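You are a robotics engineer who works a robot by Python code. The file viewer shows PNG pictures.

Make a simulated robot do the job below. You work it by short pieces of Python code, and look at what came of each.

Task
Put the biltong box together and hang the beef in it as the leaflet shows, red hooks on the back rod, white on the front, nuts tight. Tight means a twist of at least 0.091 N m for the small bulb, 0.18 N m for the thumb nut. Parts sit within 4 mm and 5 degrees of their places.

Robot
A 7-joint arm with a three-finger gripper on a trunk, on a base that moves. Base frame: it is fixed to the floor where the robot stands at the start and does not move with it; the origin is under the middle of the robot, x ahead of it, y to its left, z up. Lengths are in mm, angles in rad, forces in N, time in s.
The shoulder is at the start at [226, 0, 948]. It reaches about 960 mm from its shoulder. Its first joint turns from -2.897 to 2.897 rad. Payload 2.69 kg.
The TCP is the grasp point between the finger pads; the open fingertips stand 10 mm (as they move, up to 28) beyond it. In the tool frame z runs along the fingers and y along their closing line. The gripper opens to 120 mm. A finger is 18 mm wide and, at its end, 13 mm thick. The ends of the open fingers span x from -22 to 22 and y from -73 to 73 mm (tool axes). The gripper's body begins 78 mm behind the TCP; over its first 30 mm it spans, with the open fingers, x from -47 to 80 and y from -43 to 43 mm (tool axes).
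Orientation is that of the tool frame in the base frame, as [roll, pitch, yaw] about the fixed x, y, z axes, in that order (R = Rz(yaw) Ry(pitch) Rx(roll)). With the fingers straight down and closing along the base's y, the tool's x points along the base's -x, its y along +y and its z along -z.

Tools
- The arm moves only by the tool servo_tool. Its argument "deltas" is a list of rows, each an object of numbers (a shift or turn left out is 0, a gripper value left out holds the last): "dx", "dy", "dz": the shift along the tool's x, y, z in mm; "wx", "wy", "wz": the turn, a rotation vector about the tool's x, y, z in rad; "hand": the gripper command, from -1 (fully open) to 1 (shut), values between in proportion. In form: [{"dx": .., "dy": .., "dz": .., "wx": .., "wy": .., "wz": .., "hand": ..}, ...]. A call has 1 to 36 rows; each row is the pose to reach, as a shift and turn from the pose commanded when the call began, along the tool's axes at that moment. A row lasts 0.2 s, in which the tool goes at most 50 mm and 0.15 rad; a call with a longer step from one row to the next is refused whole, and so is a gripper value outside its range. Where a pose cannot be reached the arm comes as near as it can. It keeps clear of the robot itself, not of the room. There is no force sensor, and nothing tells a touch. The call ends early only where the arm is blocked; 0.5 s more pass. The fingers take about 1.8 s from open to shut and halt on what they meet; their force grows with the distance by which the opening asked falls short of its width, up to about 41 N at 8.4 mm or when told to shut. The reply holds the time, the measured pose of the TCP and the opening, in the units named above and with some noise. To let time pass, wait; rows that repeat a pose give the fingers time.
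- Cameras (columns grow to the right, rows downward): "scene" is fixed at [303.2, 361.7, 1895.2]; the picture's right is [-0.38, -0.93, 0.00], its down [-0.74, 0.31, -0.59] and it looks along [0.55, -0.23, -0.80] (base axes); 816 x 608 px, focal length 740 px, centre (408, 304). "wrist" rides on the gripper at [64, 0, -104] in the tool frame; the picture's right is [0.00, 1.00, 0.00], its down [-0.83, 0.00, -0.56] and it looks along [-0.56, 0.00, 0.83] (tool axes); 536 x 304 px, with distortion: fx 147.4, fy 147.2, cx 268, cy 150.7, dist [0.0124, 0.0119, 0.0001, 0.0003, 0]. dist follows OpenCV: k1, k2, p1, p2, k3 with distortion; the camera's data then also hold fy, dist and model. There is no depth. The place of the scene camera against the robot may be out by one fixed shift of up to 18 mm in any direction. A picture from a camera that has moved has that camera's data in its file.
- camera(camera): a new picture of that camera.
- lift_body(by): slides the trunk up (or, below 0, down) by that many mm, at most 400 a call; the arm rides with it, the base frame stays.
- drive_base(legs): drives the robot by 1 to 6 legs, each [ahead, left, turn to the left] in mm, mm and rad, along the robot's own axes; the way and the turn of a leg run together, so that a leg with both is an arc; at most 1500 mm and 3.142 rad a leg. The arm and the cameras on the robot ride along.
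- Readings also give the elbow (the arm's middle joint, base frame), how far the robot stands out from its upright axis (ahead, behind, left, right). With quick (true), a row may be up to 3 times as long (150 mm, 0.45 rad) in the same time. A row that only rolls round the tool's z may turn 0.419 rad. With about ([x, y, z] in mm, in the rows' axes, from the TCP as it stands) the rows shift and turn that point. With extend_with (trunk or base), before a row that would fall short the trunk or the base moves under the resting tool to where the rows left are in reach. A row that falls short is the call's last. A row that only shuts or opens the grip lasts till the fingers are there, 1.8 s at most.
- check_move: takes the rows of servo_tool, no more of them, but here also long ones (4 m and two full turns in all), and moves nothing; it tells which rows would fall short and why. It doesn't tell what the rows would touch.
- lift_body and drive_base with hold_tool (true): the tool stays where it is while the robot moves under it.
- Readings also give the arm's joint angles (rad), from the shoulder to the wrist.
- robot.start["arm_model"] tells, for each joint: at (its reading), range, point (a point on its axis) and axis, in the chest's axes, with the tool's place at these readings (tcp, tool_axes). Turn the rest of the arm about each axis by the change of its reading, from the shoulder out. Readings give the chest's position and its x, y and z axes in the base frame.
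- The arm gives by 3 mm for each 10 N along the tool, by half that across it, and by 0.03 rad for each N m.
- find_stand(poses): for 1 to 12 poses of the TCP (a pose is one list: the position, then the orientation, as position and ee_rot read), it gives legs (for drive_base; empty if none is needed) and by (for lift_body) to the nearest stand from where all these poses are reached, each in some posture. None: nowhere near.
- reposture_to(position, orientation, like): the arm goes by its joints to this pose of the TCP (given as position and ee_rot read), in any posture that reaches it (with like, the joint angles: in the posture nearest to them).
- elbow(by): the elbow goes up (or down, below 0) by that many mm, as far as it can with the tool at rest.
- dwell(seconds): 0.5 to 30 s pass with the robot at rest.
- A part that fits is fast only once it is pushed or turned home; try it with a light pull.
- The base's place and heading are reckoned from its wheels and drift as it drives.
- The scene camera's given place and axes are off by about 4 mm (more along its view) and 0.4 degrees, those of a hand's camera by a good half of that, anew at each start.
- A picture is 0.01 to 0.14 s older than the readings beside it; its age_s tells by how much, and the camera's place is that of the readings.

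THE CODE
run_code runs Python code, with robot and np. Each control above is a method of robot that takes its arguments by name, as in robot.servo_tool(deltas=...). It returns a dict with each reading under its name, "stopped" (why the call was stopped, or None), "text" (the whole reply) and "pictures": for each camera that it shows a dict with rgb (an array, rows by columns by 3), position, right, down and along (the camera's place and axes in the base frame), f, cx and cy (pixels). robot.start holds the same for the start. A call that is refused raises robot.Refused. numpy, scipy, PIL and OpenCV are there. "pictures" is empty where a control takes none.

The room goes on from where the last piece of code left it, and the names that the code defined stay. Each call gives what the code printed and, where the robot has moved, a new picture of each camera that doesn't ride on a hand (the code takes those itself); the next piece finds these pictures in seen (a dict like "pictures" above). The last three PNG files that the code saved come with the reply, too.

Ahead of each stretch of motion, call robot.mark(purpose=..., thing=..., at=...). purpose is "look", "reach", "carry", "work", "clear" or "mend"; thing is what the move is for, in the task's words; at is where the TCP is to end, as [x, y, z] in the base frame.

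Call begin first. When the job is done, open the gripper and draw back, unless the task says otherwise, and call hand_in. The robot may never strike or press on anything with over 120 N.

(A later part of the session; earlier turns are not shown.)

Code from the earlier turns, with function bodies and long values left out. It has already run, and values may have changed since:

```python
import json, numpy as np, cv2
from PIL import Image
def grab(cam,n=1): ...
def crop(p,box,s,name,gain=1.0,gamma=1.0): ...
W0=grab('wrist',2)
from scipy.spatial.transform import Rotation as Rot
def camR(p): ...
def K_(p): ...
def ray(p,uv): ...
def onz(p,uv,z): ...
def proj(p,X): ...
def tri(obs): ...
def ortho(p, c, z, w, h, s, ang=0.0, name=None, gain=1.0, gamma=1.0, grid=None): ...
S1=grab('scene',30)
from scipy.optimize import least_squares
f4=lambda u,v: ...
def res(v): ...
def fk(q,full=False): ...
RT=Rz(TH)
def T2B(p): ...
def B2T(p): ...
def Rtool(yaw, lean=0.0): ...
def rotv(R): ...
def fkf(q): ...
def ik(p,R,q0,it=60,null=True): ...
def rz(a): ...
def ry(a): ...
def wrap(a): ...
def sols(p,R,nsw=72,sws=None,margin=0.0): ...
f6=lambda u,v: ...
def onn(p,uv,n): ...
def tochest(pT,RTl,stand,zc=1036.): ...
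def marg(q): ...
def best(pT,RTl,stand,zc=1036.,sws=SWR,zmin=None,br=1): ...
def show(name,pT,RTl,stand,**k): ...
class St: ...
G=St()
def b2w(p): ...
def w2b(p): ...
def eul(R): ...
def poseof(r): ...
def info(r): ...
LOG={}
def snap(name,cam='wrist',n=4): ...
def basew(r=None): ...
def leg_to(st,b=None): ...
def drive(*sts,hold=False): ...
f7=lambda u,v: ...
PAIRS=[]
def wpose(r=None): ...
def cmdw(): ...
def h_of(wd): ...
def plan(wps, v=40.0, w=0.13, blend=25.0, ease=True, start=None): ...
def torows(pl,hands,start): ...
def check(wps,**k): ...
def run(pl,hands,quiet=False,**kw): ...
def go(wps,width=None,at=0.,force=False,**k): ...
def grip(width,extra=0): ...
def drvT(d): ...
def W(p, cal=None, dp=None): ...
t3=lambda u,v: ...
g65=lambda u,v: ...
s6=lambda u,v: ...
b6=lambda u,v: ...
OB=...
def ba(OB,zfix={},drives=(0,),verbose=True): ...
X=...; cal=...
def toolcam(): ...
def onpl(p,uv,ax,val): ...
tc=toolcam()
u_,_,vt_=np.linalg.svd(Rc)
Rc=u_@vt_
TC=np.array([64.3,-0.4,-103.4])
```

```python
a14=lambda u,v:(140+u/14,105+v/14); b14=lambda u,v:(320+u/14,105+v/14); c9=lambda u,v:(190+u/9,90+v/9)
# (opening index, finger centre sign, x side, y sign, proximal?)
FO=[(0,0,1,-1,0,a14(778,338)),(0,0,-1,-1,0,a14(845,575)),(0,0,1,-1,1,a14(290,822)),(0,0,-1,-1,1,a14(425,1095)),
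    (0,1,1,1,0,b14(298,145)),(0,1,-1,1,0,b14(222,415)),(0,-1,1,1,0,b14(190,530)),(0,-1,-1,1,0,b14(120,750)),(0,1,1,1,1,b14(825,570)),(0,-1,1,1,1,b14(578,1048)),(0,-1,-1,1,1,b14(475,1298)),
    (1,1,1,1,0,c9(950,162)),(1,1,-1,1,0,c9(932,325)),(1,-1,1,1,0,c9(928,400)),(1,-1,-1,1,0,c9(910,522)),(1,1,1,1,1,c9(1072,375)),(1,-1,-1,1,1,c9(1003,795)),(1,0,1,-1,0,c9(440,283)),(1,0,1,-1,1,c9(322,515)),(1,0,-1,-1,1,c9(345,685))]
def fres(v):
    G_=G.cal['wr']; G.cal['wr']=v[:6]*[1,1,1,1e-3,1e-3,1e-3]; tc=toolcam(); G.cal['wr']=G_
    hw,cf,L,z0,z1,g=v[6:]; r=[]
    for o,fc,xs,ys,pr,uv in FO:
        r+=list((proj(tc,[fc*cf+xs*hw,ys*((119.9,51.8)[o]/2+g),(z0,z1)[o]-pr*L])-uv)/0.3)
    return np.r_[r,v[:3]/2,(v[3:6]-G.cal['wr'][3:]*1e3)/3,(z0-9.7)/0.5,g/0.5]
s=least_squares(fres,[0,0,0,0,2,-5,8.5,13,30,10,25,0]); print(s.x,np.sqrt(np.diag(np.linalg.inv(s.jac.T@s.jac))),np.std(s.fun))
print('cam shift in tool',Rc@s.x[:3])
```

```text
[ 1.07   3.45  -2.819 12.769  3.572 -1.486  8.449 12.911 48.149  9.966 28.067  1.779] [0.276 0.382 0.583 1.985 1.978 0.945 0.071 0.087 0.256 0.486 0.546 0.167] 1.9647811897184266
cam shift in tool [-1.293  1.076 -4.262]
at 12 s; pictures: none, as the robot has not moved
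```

```python
def fres(v):
    G_=G.cal['wr']; G.cal['wr']=v[:6]*[1,1,1,1e-3,1e-3,1e-3]; tc=toolcam(); G.cal['wr']=G_
    hw,cf,L,z0,z1,g,t0,t1,hw2=v[6:]; r=[]
    for o,fc,xs,ys,pr,uv in FO:
        r+=list((proj(tc,[fc*cf+xs*(hw2 if pr else hw),ys*((119.9,51.8)[o]/2+g+pr*(t0,t1)[o]),(z0,z1)[o]-pr*L])-uv)/0.3)
    return np.r_[r,v[:3]/2,(v[3:6]-G.cal['wr'][3:]*1e3)/3,(z0-9.7)/0.5,g/0.7]
s=least_squares(fres,[0,0,0,0,2,-5,8.5,13,30,10,25,0,0,0,8.5]); print(s.x,np.sqrt(np.diag(np.linalg.inv(s.jac.T@s.jac))),np.std(s.fun))
print('cam shift in tool',Rc@s.x[:3]); print((s.fun[:40]*0.3).reshape(-1,2).T.round(1))
```

```text
[ 1.467  1.733 -1.017  3.172 -0.08  -1.12   8.619 12.921 46.153  9.813 27.632  0.485  1.321  1.837  8.205] [0.285 0.45  0.702 2.588 2.063 0.951 0.1   0.103 0.31  0.486 0.548 0.233 0.207 0.172 0.1  ] 0.9940860312242803
cam shift in tool [-0.865  1.471 -1.81 ]
[[-0.3 -0.   0.   0.4  0.1 -0.1 -0.3  0.1  0.2  0.6 -0.4  0.   0.1 -0.4 -0.   0.3 -0.5 -0.  -0.4  0.3]
 [-0.   0.2 -0.3 -0.1  0.1 -0.1  0.2 -0.2  0.4  0.4 -0.6  0.3 -0.2 -0.6  0.3 -0.3  0.3 -0.1  0.4 -0.2]]
at 12 s; pictures: none, as the robot has not moved
```

```python
WRm=s.x[:6].copy(); Cw=np.linalg.inv(s.jac.T@s.jac)[:6,:6]+np.diag([.4,.4,.4,1,1,1])**2; WRL=np.linalg.cholesky(np.linalg.inv(Cw)).T
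def ba(OB,zfix={},drives=(0,),verbose=True,extra=None):
    names=list(OB); X0=np.array([tri([(W(LOG[k]),uv) for k,uv in OB[n].items()])[0] for n in names])
    ims=sorted(set(k for n in names for k in OB[n] if LOG[k]['cam']=='wrist')); nd=12+3*len(drives); ni=nd+6*len(ims); sc6=np.array([1,1,1,1e-3,1e-3,1e-3])
    allk=set(k for n in names for k in OB[n])
    byk={k:([i for i,n in enumerate(names) if k in OB[n]],np.array([OB[n][k] for n in names if k in OB[n]],float)) for k in allk}
    def unpack(v):
        cal=dict(sc=v[:6]*sc6,wr=v[6:12]*sc6,drv=dict(G.cal['drv']))
        for i,d in enumerate(drives): cal['drv'][d]=v[12+3*i:15+3*i]*[1,1,1e-3]
        return cal,{k:v[nd+6*i:nd+6*i+6]*sc6 for i,k in enumerate(ims)},v[ni:].reshape(-1,3)
    def res(v):
        cal,dp,X=unpack(v)
        r=[((proj(W(LOG[k],cal,dp.get(k)),X[ii])-uv)/0.35).ravel() for k,(ii,uv) in byk.items()]
        r+=[v[:3]/10,v[3:6]/6,WRL@(v[6:12]-WRm),v[12:nd]/20,(v[nd:ni].reshape(-1,6)/[.4,.4,.4,1,1,1]).ravel()]
        for grp in zfix:
            z=np.array([X[names.index(n)][2] for n in grp]); r.append((z-z.mean())/0.5)
        if extra: r.append(np.array(extra(dict(zip(names,X)))))
        return np.concatenate(r)
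    v0=np.r_[G.cal['sc']/sc6,G.cal['wr']/sc6,np.concatenate([G.cal['drv'][d]*[1,1,1e3] for d in drives]),np.zeros(6*len(ims)),X0.ravel()]
    s=least_squares(res,v0,loss='soft_l1',max_nfev=30); cal,dp,X=unpack(s.x)
    C=np.sqrt(np.diag(np.linalg.pinv(s.jac.T@s.jac)))
    if verbose:
        print(s.x[:nd].round(1)); print(C[:nd].round(1))
        for i,(n,x) in enumerate(zip(names,X)):
            if verbose is True or n in verbose: print(n,x.round(1),C[ni+3*i:][:3].round(1),{k:(proj(W(LOG[k],cal,dp.get(k)),x)-uv).round(1).tolist() for k,uv in OB[n].items()})
    return cal,dict(zip(names,X))
ZF=[('lidbr','lidh','lidfr','lidv'),('rackbl','matfr'),('racktl','racktr'),('nut1','nut2'),('cap1','cap2'),('r1','r4','w1')]
OB['bulb']['w3']=c9(708,268); OB['bulb']['s0']=(425+463/25,245+553/25)
G.cal,PTS=ba(OB,ZF,verbose=['bulb','sock','tknob','matfr','lidh','r1'])
w=W(LOG['w3']); dep=(PTS['bulb']-w['position'])@w['along']; print('dia',222/9*dep/147.4, 'scene',380/25*((PTS['bulb']-W(S1)['position'])@W(S1)['along'])/740.3)
```

```text
[12.6  5.3 -2.   0.9  9.5  8.   1.4  1.4 -1.   0.6  0.1 -1.8  2.4 -3.9  6.3]
[6.5 5.5 6.1 3.5 4.6 2.3 0.5 0.6 0.8 2.4 1.8 1.6 3.  1.4 2.8]
tknob [1025.2 -145.1  808.1] [1.  1.4 1.7] {'w2': [0.5, 0.0], 'w3': [-0.5, -0.6], 's0': [-0.2, -0.2], 'w1': [0.2, 1.3]}
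bulb [1036.2 -356.7  821.8] [1.1 0.7 2.4] {'w2': [-0.0, 0.1], 'w3': [-0.0, -0.2], 's0': [-0.2, -0.1]}
matfr [ 724.6 -396.7  786.1] [1.7 1.4 1.8] {'w1': [0.2, 0.1], 'w0': [-0.4, -0.1], 's0': [0.0, 0.0]}
lidh [ 921.1 -286.1  801.6] [0.8 0.8 1.8] {'w2': [-0.1, 0.1], 's0': [-0.0, 0.2]}
sock [962.9 196.1 818.7] [1.9 3.1 2.9] {'w0': [0.0, -0.0], 's0': [0.0, -0.0]}
r1 [1018.6 -468.   793.4] [1.1 1.3 2.2] {'w2': [0.2, 0.8], 'w3': [-0.0, -0.4], 's0': [0.1, -0.1]}
dia 29.35315520290626 scene 28.4116276176005
at 12 s; pictures: none, as the robot has not moved
```

```python
def campose(w):
    R=camR(w)@Rc.T; return np.array(w['position'])-R@TC,R
def Rmean(Rs,ws=None): return Rot.from_matrix(np.array(Rs)).mean(ws).as_matrix()
def sync(w=None,a=0.7):
    p,R=poseof(G.last)
    if w is None: w=robot.camera(camera='wrist')['pictures']['wrist']
    pc,Rc_=campose(w); PAIRS.append(((p,R),w))
    pe=(p+pc)/2; Re=Rmean([R,Rc_])
    if G.cmd is None: G.cmd=(pe,Re)
    else:
        print('   read-cmd',(G.Rw@(p-G.cmd[0])).round(1),' cam-cmd',(G.Rw@(pc-G.cmd[0])).round(1),(G.Rw@Rot.from_matrix(Rc_@G.cmd[1].T).as_rotvec()).round(4))
        G.cmd=(G.cmd[0]*(1-a)+a*pe,Rmean([G.cmd[1],Re],[1-a,a]))
sync(LOG['w3'])
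B=PTS['bulb']
r=go([((B[0],B[1],841),Rtool(np.pi-0.15))],v=20)
w=snap('w4'); sync(w)
r=grip(24.5)
w=snap('w5'); sync(w,0)
crop(LOG['w4'],(190,70,350,220),7,'a.png',1.1,0.8); crop(w,(190,70,350,220),7,'b.png',1.1,0.8)
```

```text
read-cmd [ 0.1  0.9 -2.1]  cam-cmd [-0.3 -0.6 -1.8] [ 0.002  0.004 -0.004]
t=13.3 stop=None TCP(w)=[1037.7 -356.3  842. ] zax=[ 0.004 -0.003 -1.   ] yaw=2.997 grip=51.8 q=[ 1.405  1.772 -1.62   1.784 -1.388  1.48  -2.639] elbow(w)=[ 690. -449. 1102.] chestz=1034 base=[384.4, 9.1, 0.286]
   meas-cmd [1.5 0.4 1. ] [-0.003 -0.004  0.005]
   read-cmd [1.5 0.4 1. ]  cam-cmd [2.4 0.6 0.3] [-0.005 -0.002  0.003]
t=14.1 stop=None TCP(w)=[1037.7 -356.2  842. ] zax=[ 0.003 -0.004 -1.   ] yaw=2.997 grip=26.8 q=[ 1.405  1.772 -1.62   1.784 -1.388  1.48  -2.639] elbow(w)=[ 690. -449. 1102.] chestz=1034 base=[384.4, 9.2, 0.286]
   read-cmd [0.2 0.1 0.5]  cam-cmd [ 1.1  0.3 -0.1] [-0.002 -0.    -0.   ]
at 14 s; pictures: scene, a.png, b.png
```

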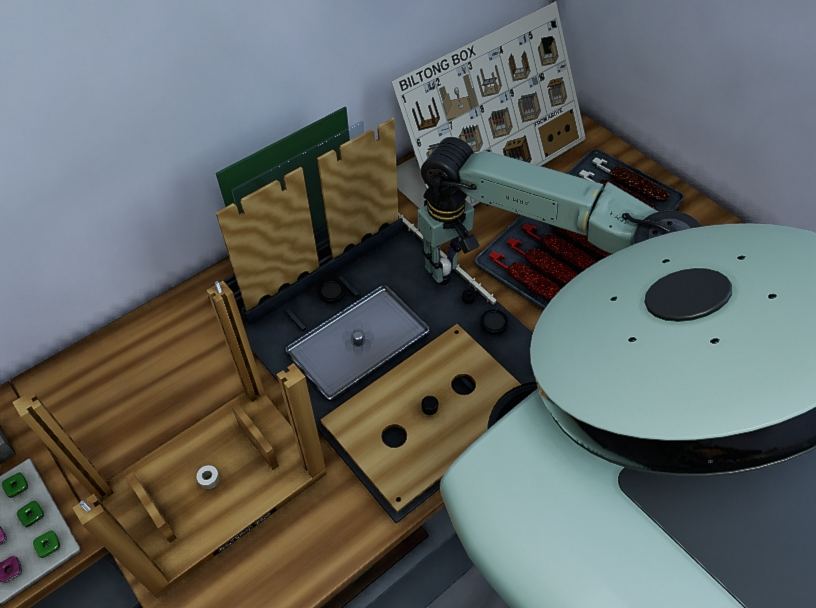

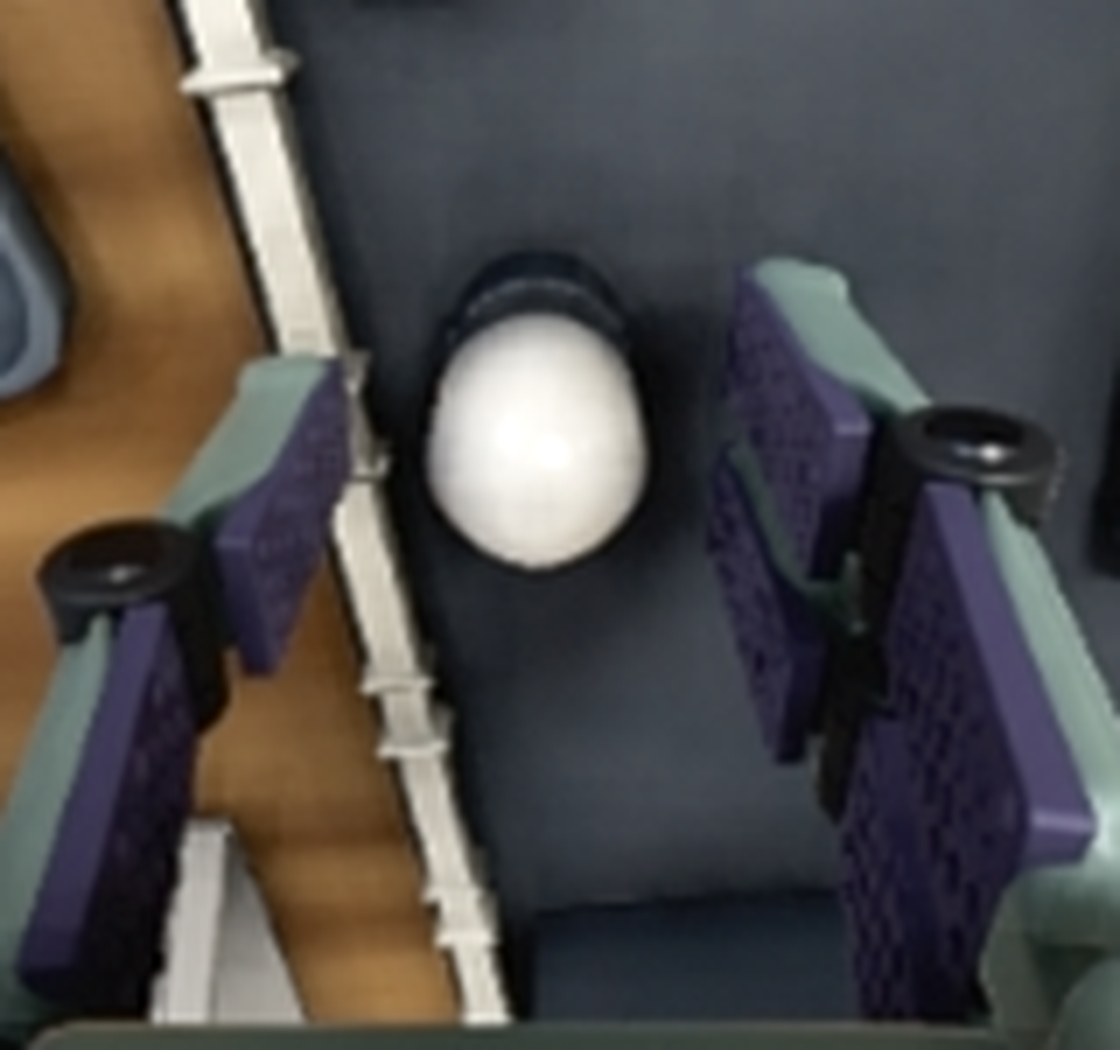

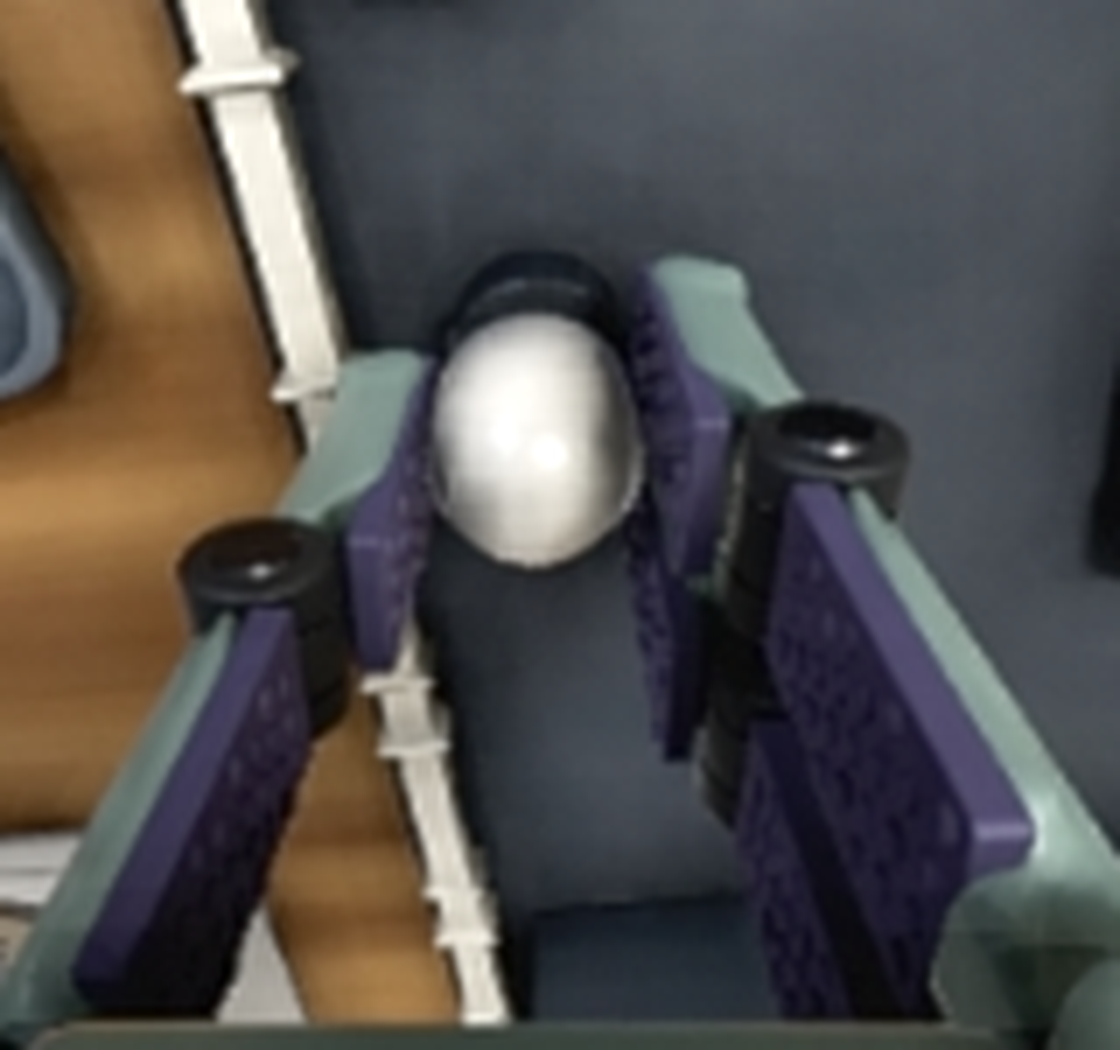

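```python
SK=PTS['sock']
def bmark(purpose,thing,p): robot.mark(purpose=purpose,thing=thing,at=[float(x) for x in w2b(p)])
bmark('carry','small bulb',(SK[0],SK[1],860))
YB=np.pi+1.2
wps=[((B[0],B[1],900),None,0.6),((985,-120,1025),Rtool(np.pi+0.45)),((SK[0],SK[1]-40,1025),Rtool(YB-0.1)),((SK[0],SK[1],980),Rtool(YB)),((SK[0],SK[1],912),Rtool(YB),0.7)]
print(check(wps,blend=50))
r=go(wps,blend=50)
w=snap('w6',n=6); sync(w); crop(w,(0,0,536,304),3,'a.png')
```

```text
(22, 'every row is in reach')
t=18.9 stop=None TCP(w)=[960.4 195.9 913.5] zax=[-0.003  0.008 -1.   ] yaw=-1.938 grip=26.8 q=[ 0.265  1.817 -1.452  1.864 -1.299  1.604 -2.731] elbow(w)=[ 940. -166. 1125.] chestz=1034 base=[384.4, 9.2, 0.286]
   meas-cmd [-2.6 -0.2  1.5] [0.008 0.003 0.003]
   read-cmd [-2.6 -0.2  1.5]  cam-cmd [-1.8  0.9  1.4] [0.004 0.002 0.001]
at 19 s; pictures: scene, a.png
```

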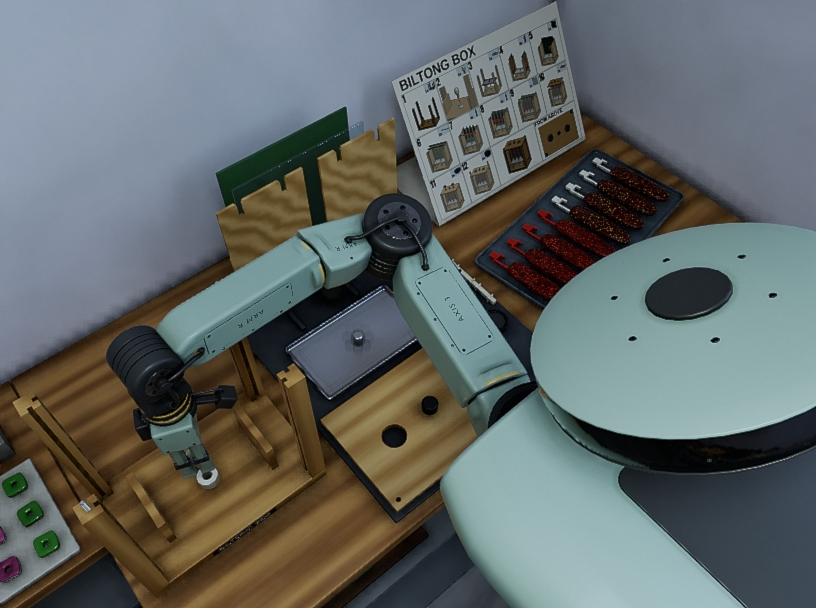

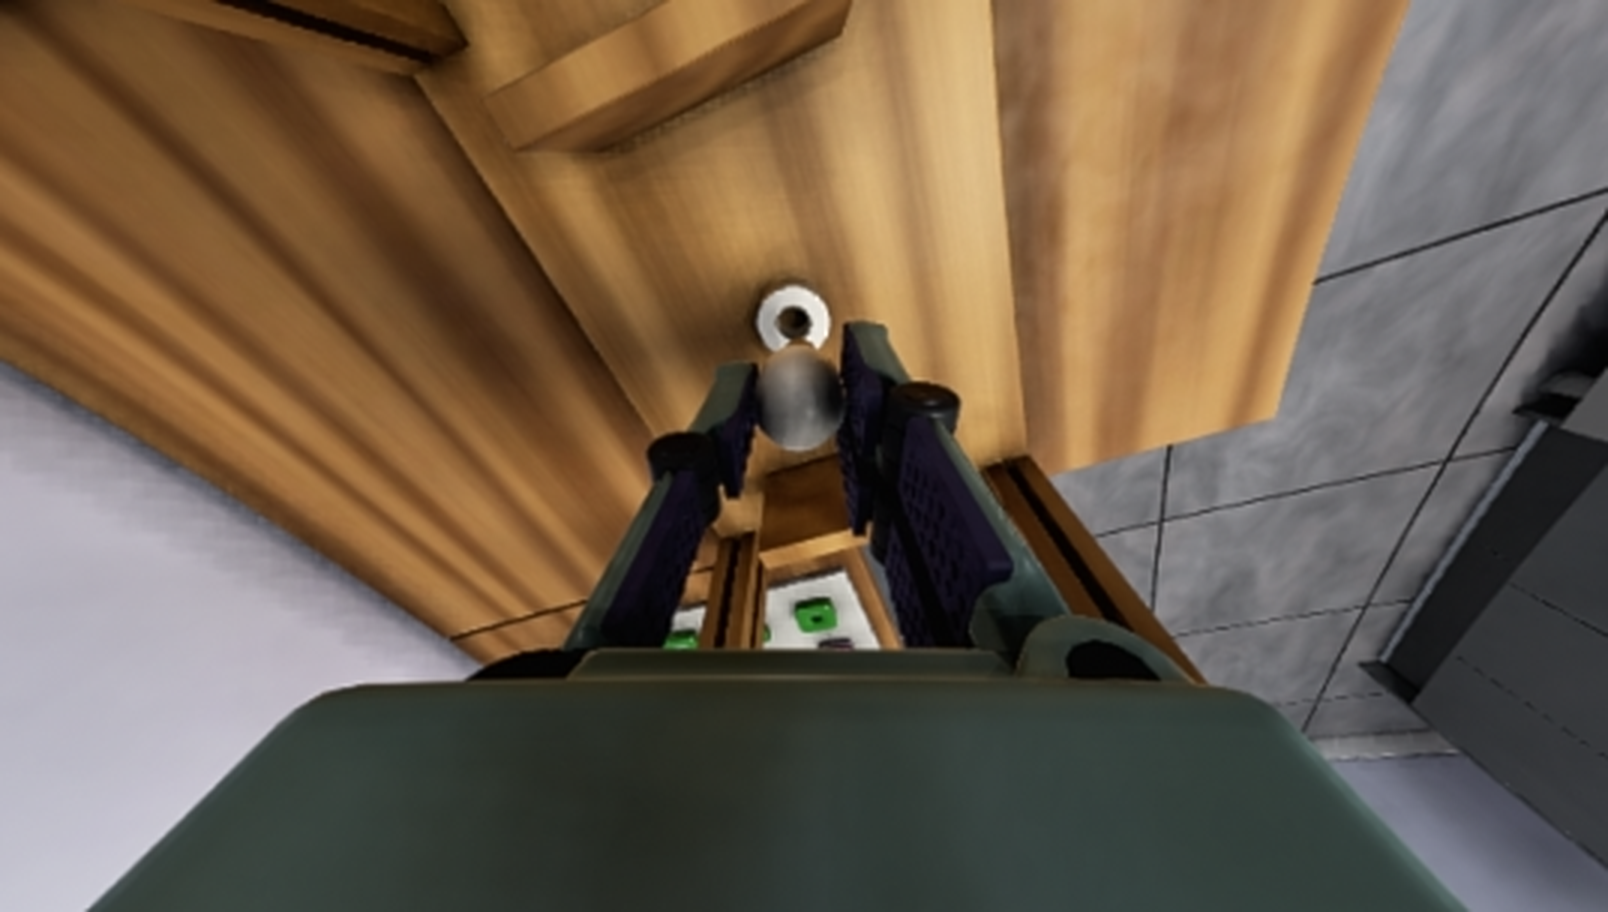

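```python
s6_=snap('s6','scene',8)
crop(w,(235,85,300,160),18,'a.png',1.0,0.8)
crop(s6_,(110,370,290,520),8,'b.png',1.4,0.8)
crop(S1,(115,390,295,560),8,'c.png',1.4,0.8)
```

```text
at 19 s; pictures: a.png, b.png, c.png
```

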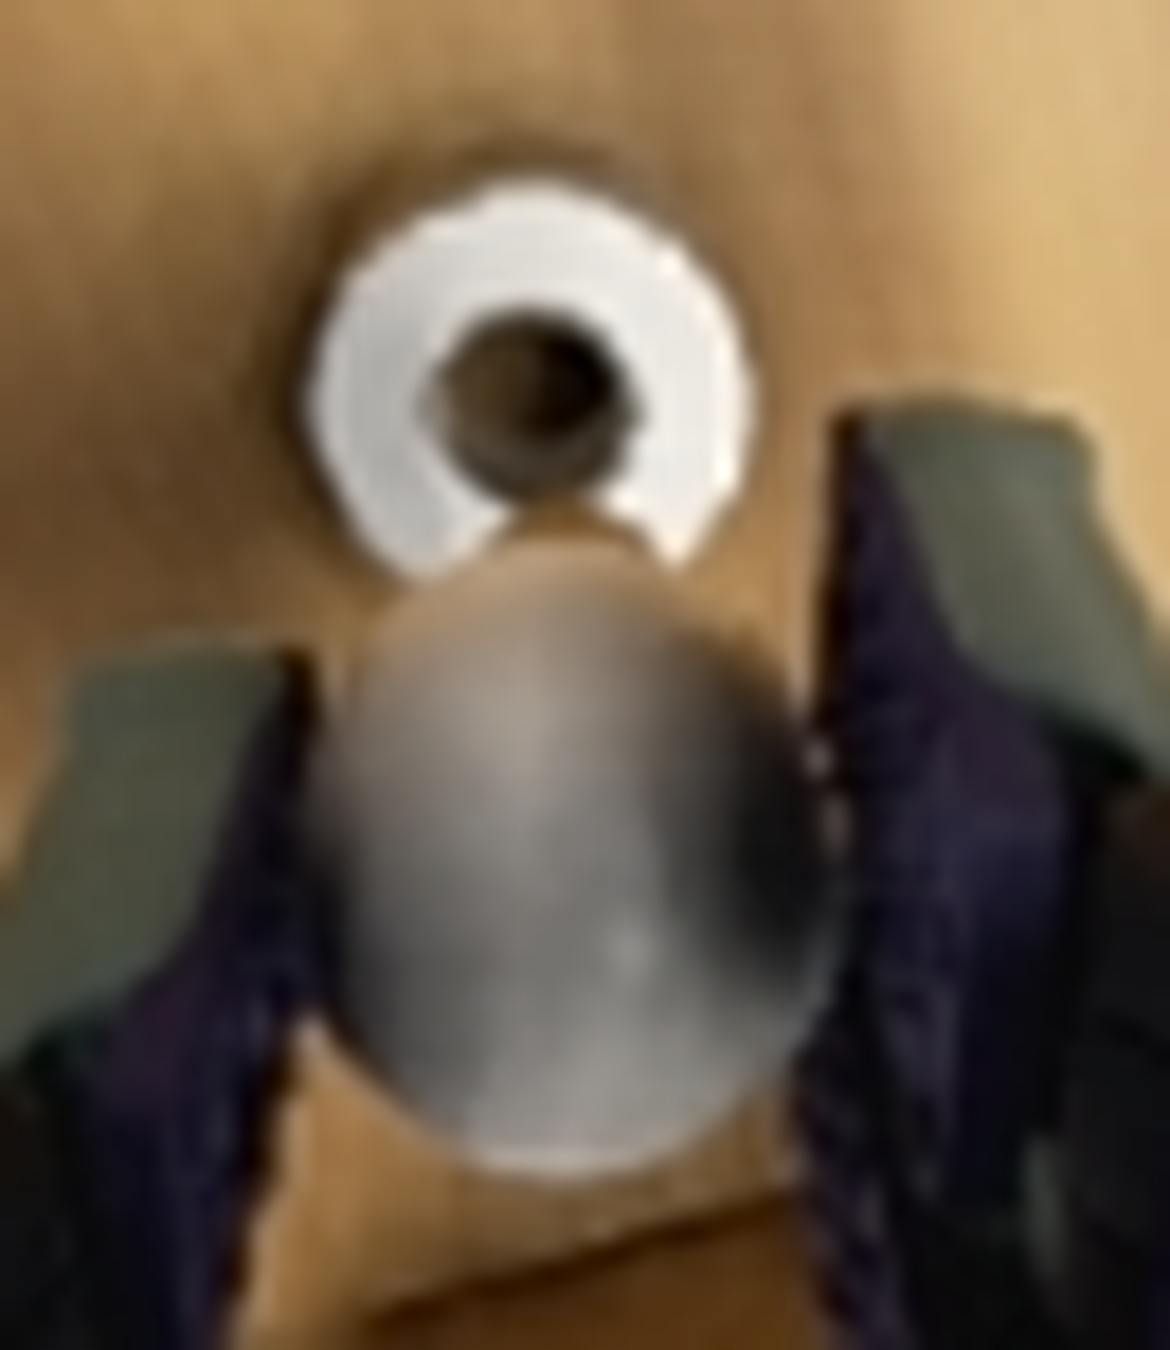

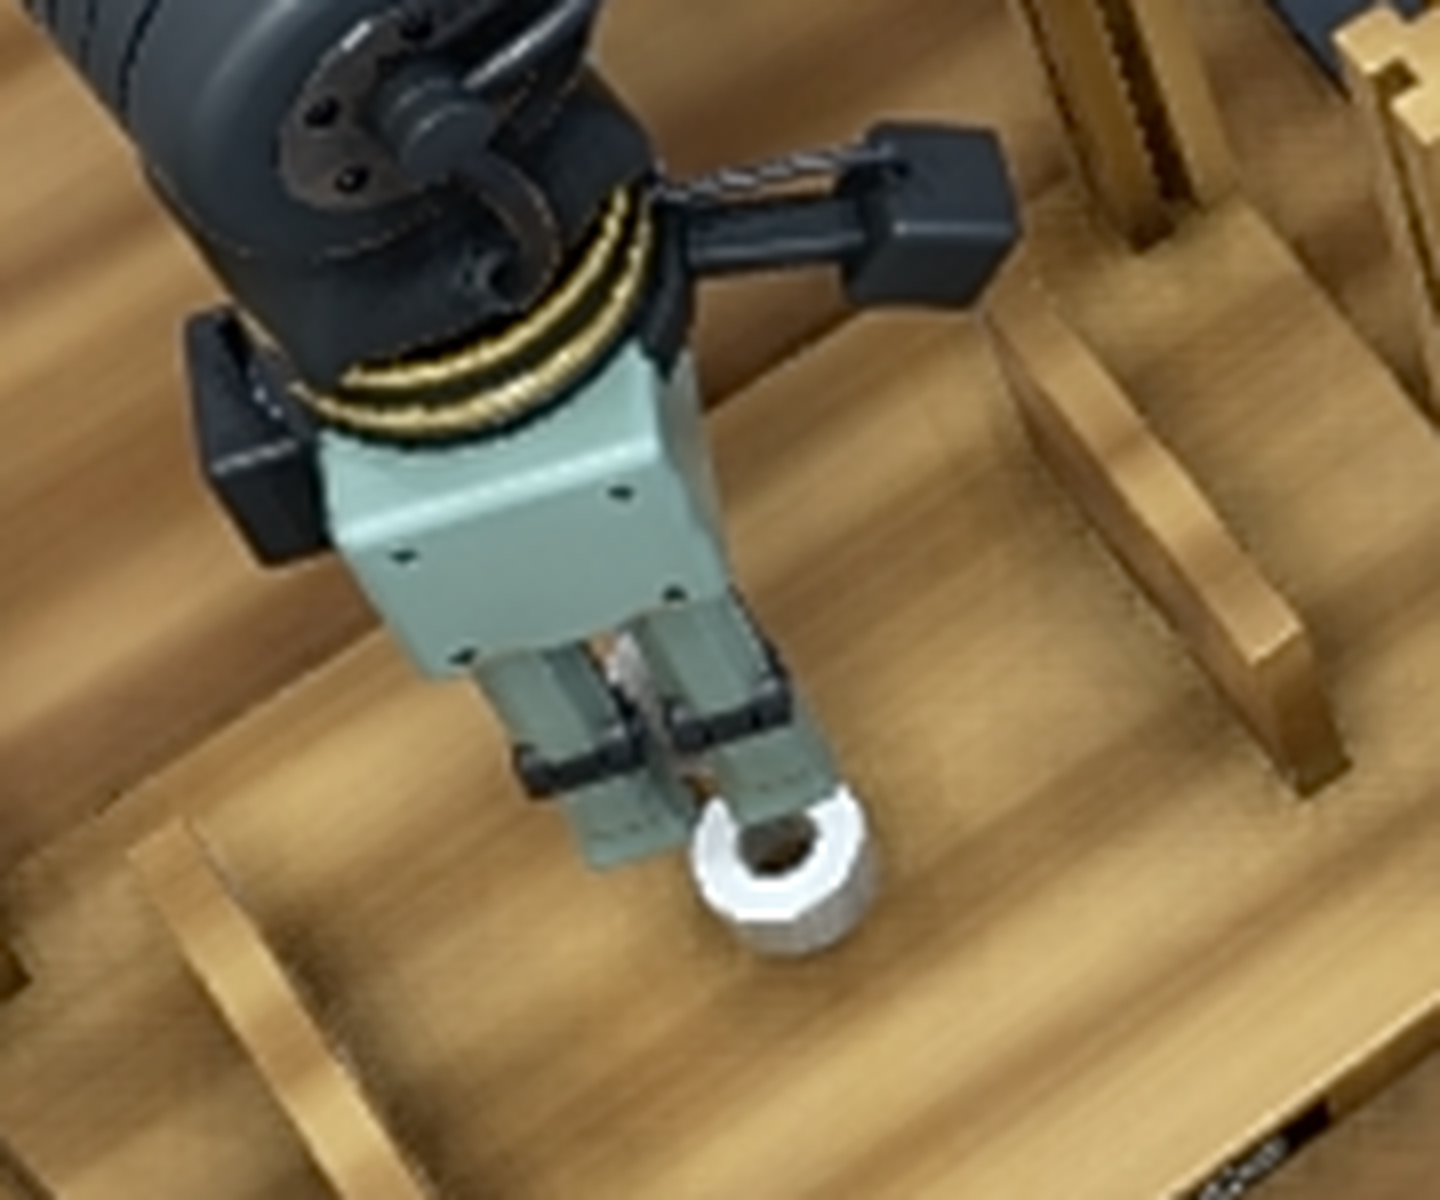

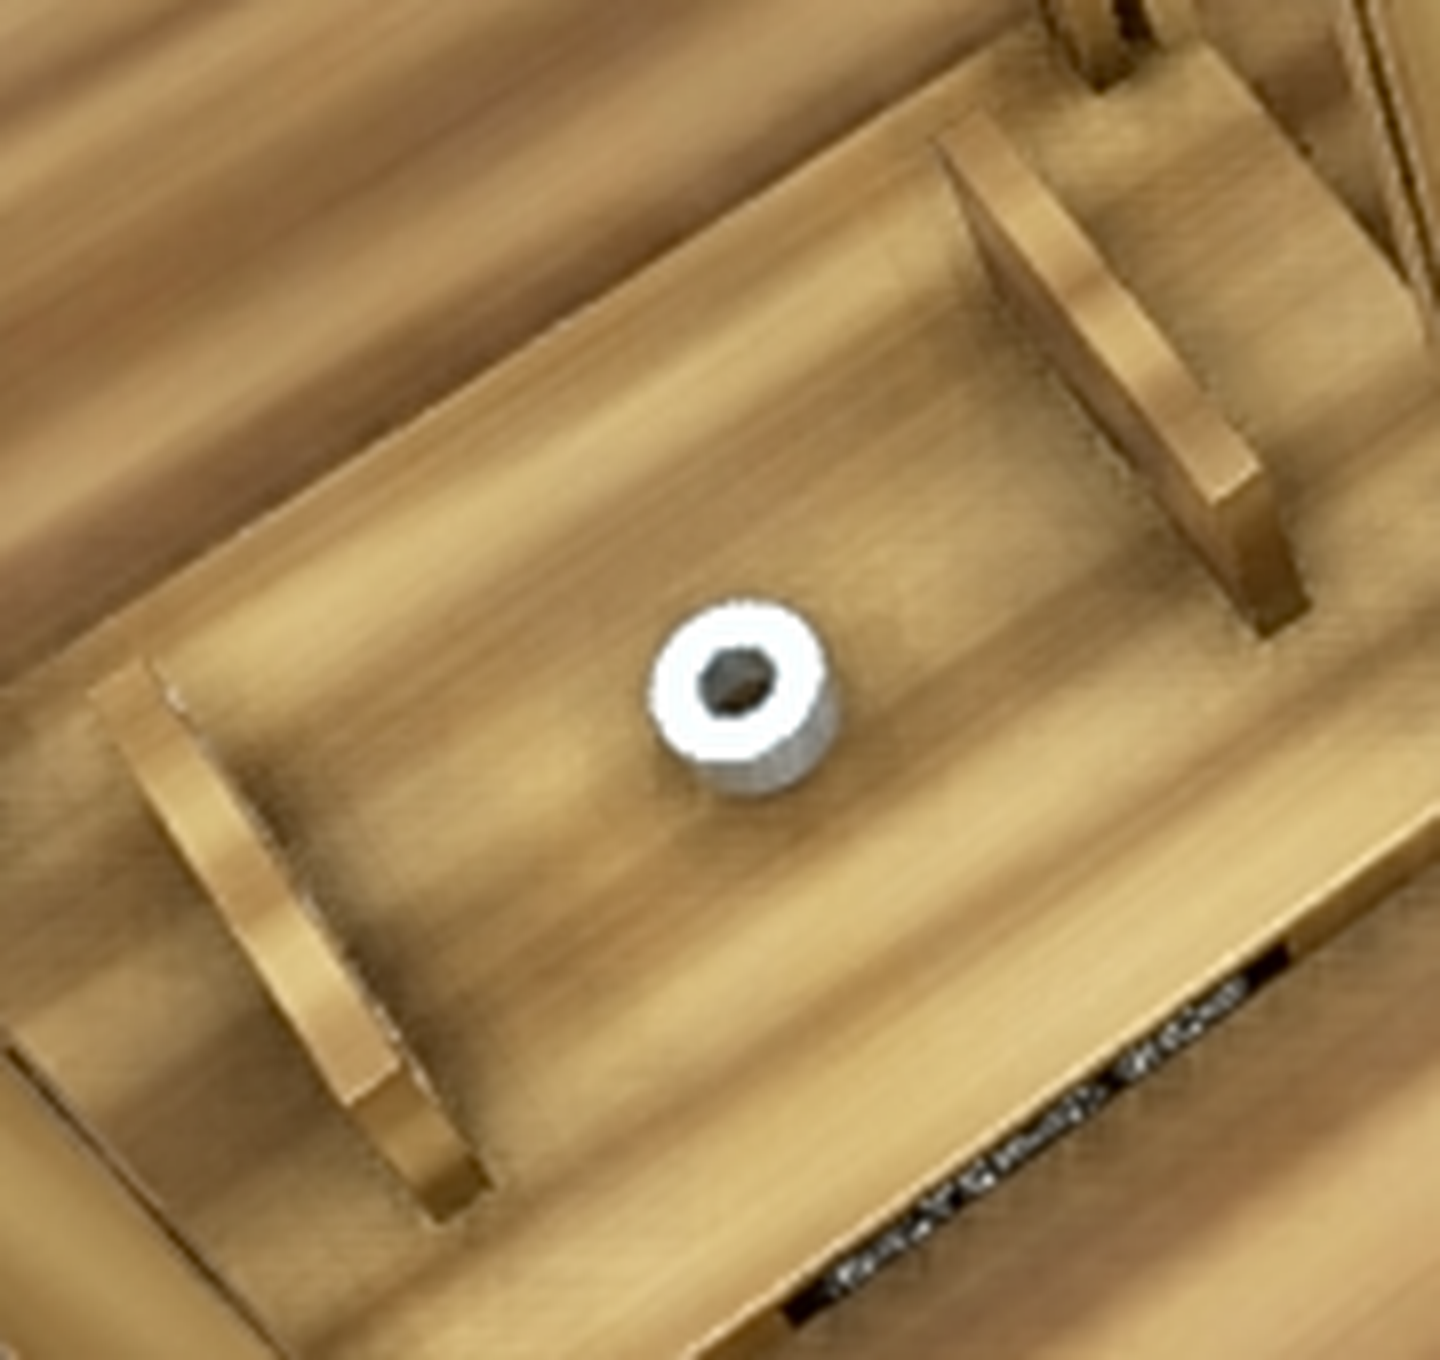

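```python
d18=lambda u,v:(235+u/18,85+v/18); e8=lambda u,v:(115+u/8,390+v/8)
OB['sock']=dict(w6=d18(530,405),s0=e8(737,681),w0=OB['sock']['w0'])
OB['supRb']=dict(w6=t3(517,151),s0=e8(932,135))
OB['supRf']=dict(w6=t3(841,35),s0=e8(1267,640))
OB['postBRi']=dict(w6=t3(468,46),s0=e8(1103,93))
OB['postBLi']=dict(w6=t3(757,531),s0=f4(452,930))
OB['postFLo']=dict(w6=t3(1027,454),s0=f4(675,1290))
ZF+= [('supRf','postBRi','postBLi','postFLo')]
G.cal,PTS=ba(OB,ZF,verbose=['bulb','sock','supRb','supRf','postBRi','postBLi','postFLo','matfr'])
def overlay(p,segs,box,s,name,gain=1.2,gamma=0.8,dots=()):
    q=W(p) if 'cam' in p else p
    a=(255*(np.clip(p['rgb']*gain,0,255)/255.)**gamma).astype(np.uint8)
    im=np.array(Image.fromarray(a).crop(box).resize((int((box[2]-box[0])*s),int((box[3]-box[1])*s)),Image.LANCZOS))
    for sg in segs:
        col=sg[2] if len(sg)>2 else (0,255,255)
        X=np.linspace(sg[0],sg[1],12)
        if ((X-q['position'])@q['along']).min()<5: continue
        uv=(proj(q,X)-box[:2])*s-0.5
        if np.abs(uv).max()<2e4: cv2.polylines(im,[np.round(uv*16).astype(np.int32)],False,col,1,cv2.LINE_AA,4)
    for d in dots:
        uv=(proj(q,np.array(d,float))-box[:2])*s-.5; cv2.circle(im,tuple(np.round(uv*16).astype(int)),48,(255,0,255),-1,cv2.LINE_AA,4)
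    if name: Image.fromarray(im).save(name)
    return im
def boxs(lo,hi,p=np.zeros(3),R=np.eye(3),col=(0,255,255)):
    import itertools
    C=[np.array(c,float) for c in itertools.product(*zip(lo,hi))]
    return [(p+R@a,p+R@b,col) for i,a in enumerate(C) for b in C[i+1:] if (a!=b).sum()==1]
p,R=cmdw()
segs=boxs((-47,-43,-108),(80,43,-78),p,R)+boxs((-22,13,-18),(22,26,28),p,R,(255,255,0))+[(p,p+R@[0,0,-235],(255,0,0))]
overlay(s6_,segs,(100,320,290,520),7,'a.png',dots=[p+R@[64,0,-104],p])
print(p, PTS['sock'])
```

```text
[13.6  3.9 -1.2 -0.1  8.9  9.2  1.6  1.5 -0.9  0.3 -0.3 -0.9  2.8 -3.4  6.4]
[4.8 4.1 3.7 3.1 4.  1.9 0.5 0.6 0.8 2.3 1.6 1.2 1.6 1.2 2.7]
bulb [1036.3 -356.5  822.2] [1.1 0.7 2. ] {'w2': [-0.0, 0.1], 'w3': [-0.0, -0.2], 's0': [-0.1, -0.1]}
matfr [ 725.  -396.3  786.4] [1.  1.2 1.4] {'w1': [0.2, 0.1], 'w0': [-0.4, -0.1], 's0': [0.0, -0.0]}
sock [963.5 195.7 818.9] [0.9 0.9 1.8] {'w6': [-0.0, 0.2], 's0': [0.2, -0.0], 'w0': [-0.0, -0.1]}
supRb [1004.   112.7  882.1] [4.5 1.7 8.7] {'w6': [0.0, 0.0], 's0': [0.1, -0.1]}
supRf [912.3 111.2 802.9] [0.7 0.7 1.6] {'w6': [-0.1, -0.1], 's0': [-0.1, 0.2]}
postBRi [1037.    68.9  802.8] [1.1 0.8 1.6] {'w6': [0.2, -0.2], 's0': [-0.4, -0.4]}
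postBLi [1040.1  321.   803. ] [1.2 1.4 1.6] {'w6': [-0.4, -0.1], 's0': [-0.0, 0.3]}
postFLo [865.7 322.2 802.6] [0.9 1.2 1.5] {'w6': [0.1, 0.1], 's0': [-0.0, -0.1]}
[961.401 196.354 913.021] [963.537 195.721 818.861]
at 19 s; pictures: a.png
```

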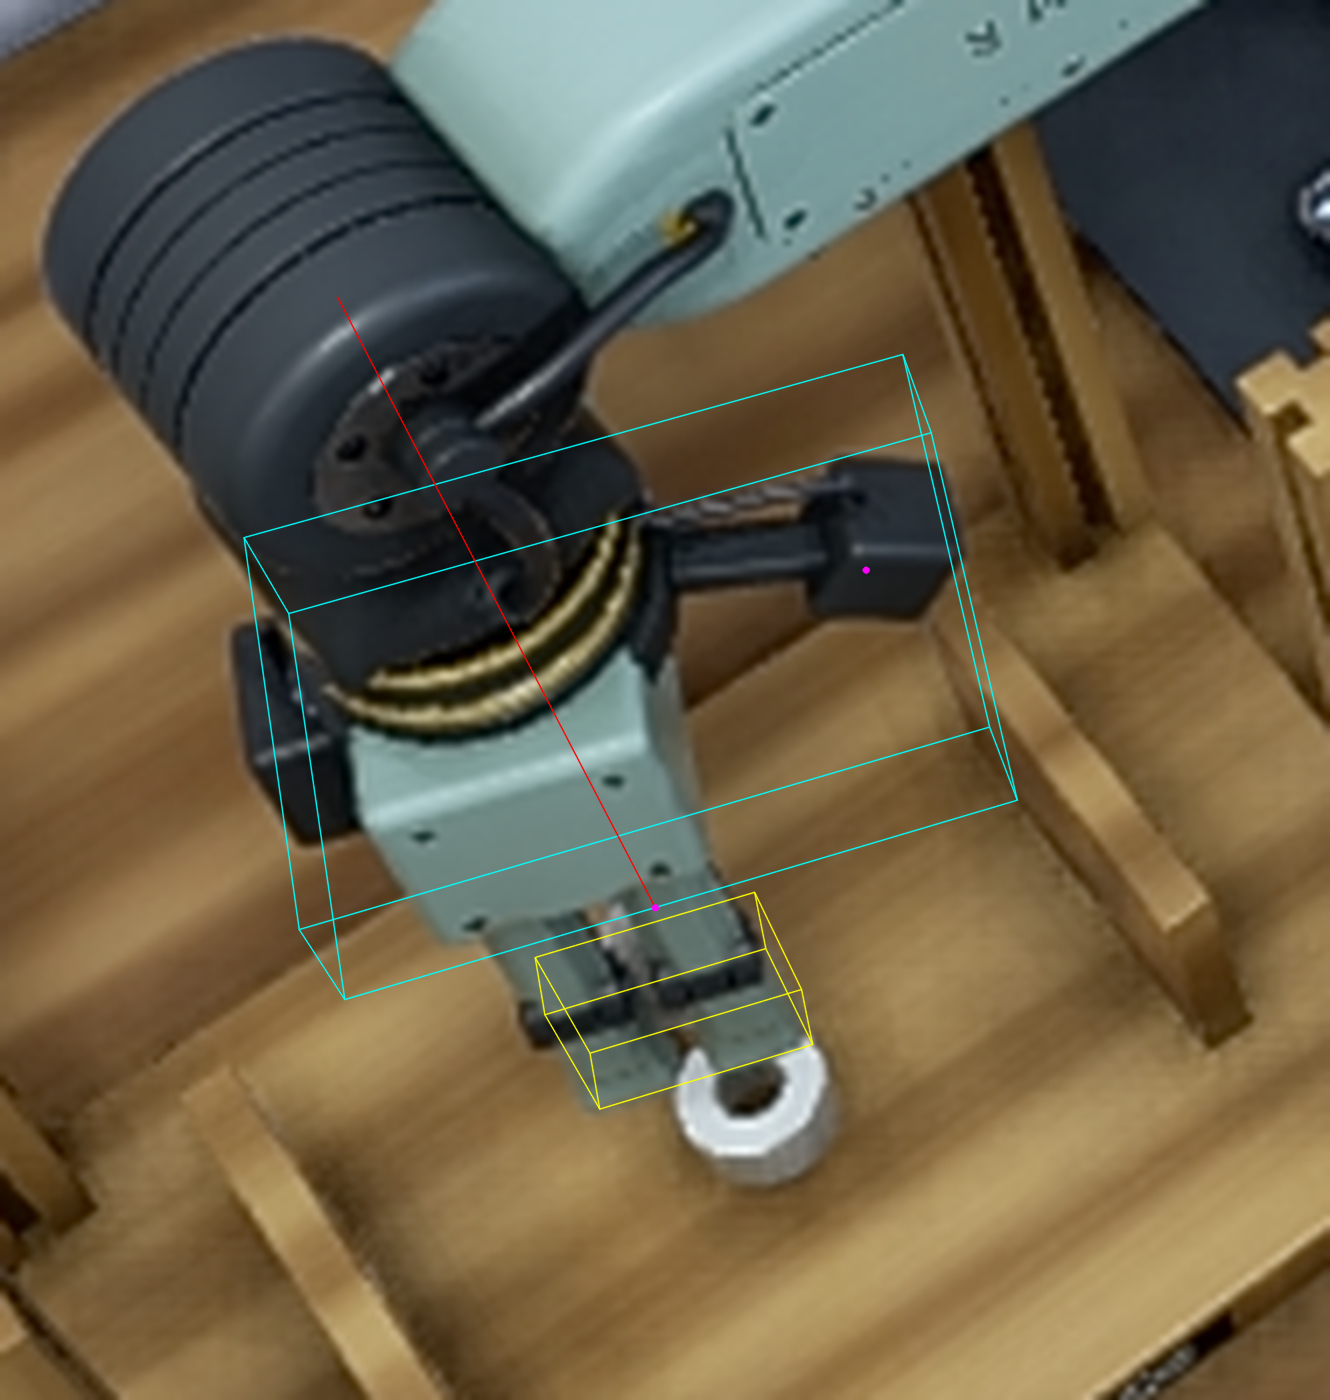

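```python
tc=toolcam()
for z in (18,19.5,21): print(z,onpl(tc,(266.7,132.9),2,z))
for z in (50,53,56): print('base rim',z,onpl(tc,d18(570,500),2,z))
SK=PTS['sock']; bo=onpl(tc,(266.7,132.9),2,19.5)*[1,1,0]
Rb=Rtool(YB)
r=go([(np.array([SK[0],SK[1],819+55+2])-Rb@bo,Rb)],v=15)
w=snap('w7',n=6); sync(w); 
def circ(c,r,n=24,col=(0,255,255),R=np.eye(3)):
    a=np.linspace(0,2*np.pi,n+1); P=np.array(c)+np.c_[r*np.cos(a),r*np.sin(a),0*a]@R.T
    return [(P[i],P[i+1],col) for i in range(n)]
overlay(w,circ(SK,17)+circ(SK,7.5),(235,85,300,160),18,'a.png',1.0,0.8)
```

```text
18 [ 1.256  0.427 18.   ]
19.5 [ 0.495  0.417 19.5  ]
21 [-0.265  0.408 21.   ]
base rim 50 [ 9.201  0.132 50.   ]
base rim 53 [ 8.148  0.111 53.   ]
base rim 56 [ 7.095  0.089 56.   ]
t=20.1 stop=None TCP(w)=[964.1 196.6 876.9] zax=[ 0.002  0.001 -1.   ] yaw=-1.940 grip=26.8 q=[ 0.262  1.775 -1.513  1.883 -1.361  1.56  -2.724] elbow(w)=[ 945. -167. 1108.] chestz=1034 base=[384.4, 9.1, 0.286]
   meas-cmd [0.  0.6 0.9] [ 0.001 -0.002  0.001]
   read-cmd [0.  0.6 0.9]  cam-cmd [0.5 0.3 0.6] [ 0.002 -0.004  0.   ]
at 20 s; pictures: scene, a.png
```

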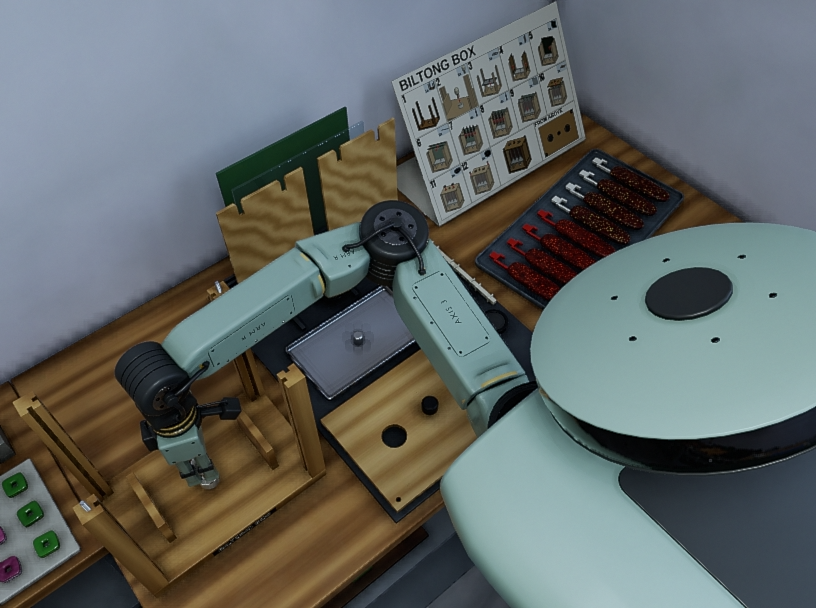

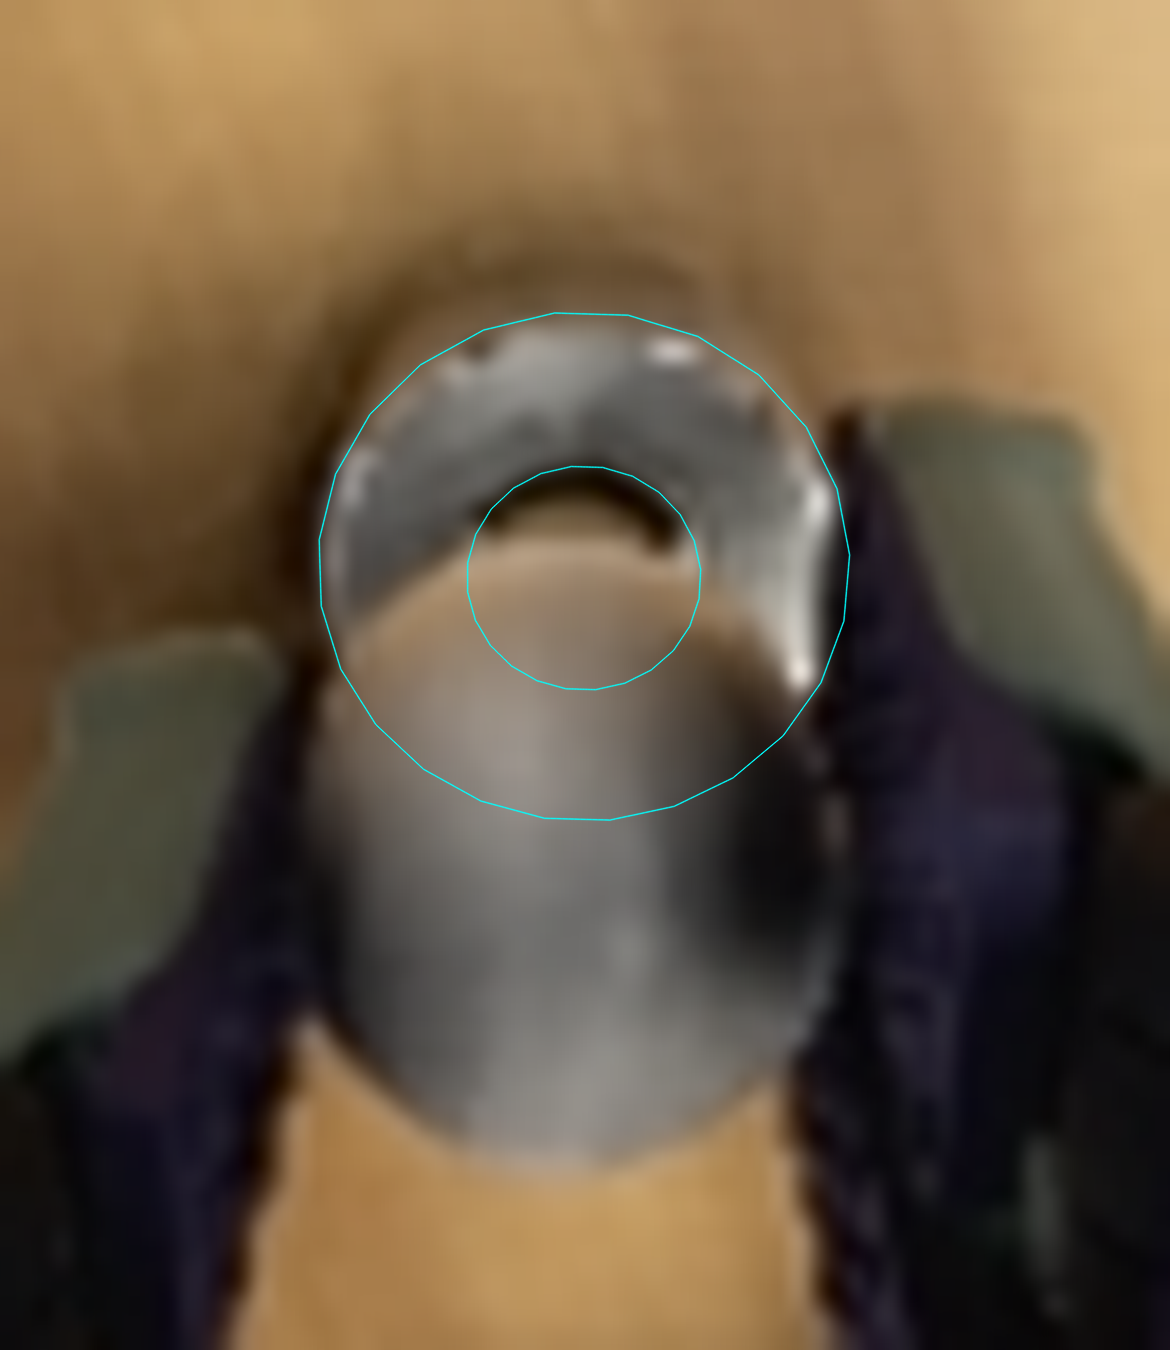

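```python
bmark('work','small bulb',(SK[0],SK[1],862))
r=go([(np.array([SK[0],SK[1],869.5])-Rb@bo,Rb)],v=4)
w=snap('w8',n=6); sync(w,0)
overlay(w,circ(SK,16.2)+circ(SK,7.5),(235,85,300,160),14,'a.png',1.0,0.8)
```

```text
t=21.1 stop=None TCP(w)=[963.8 196.1 870. ] zax=[ 0.002  0.001 -1.   ] yaw=-1.938 grip=26.8 q=[ 0.262  1.766 -1.525  1.888 -1.374  1.552 -2.723] elbow(w)=[ 949. -163. 1104.] chestz=1034 base=[384.4, 9.2, 0.286]
   meas-cmd [-0.3  0.1  0.5] [ 0.001 -0.002  0.003]
   read-cmd [-0.3  0.1  0.5]  cam-cmd [-1.   0.5  0.5] [ 0.    -0.003 -0.001]
at 21 s; pictures: scene, a.png
```

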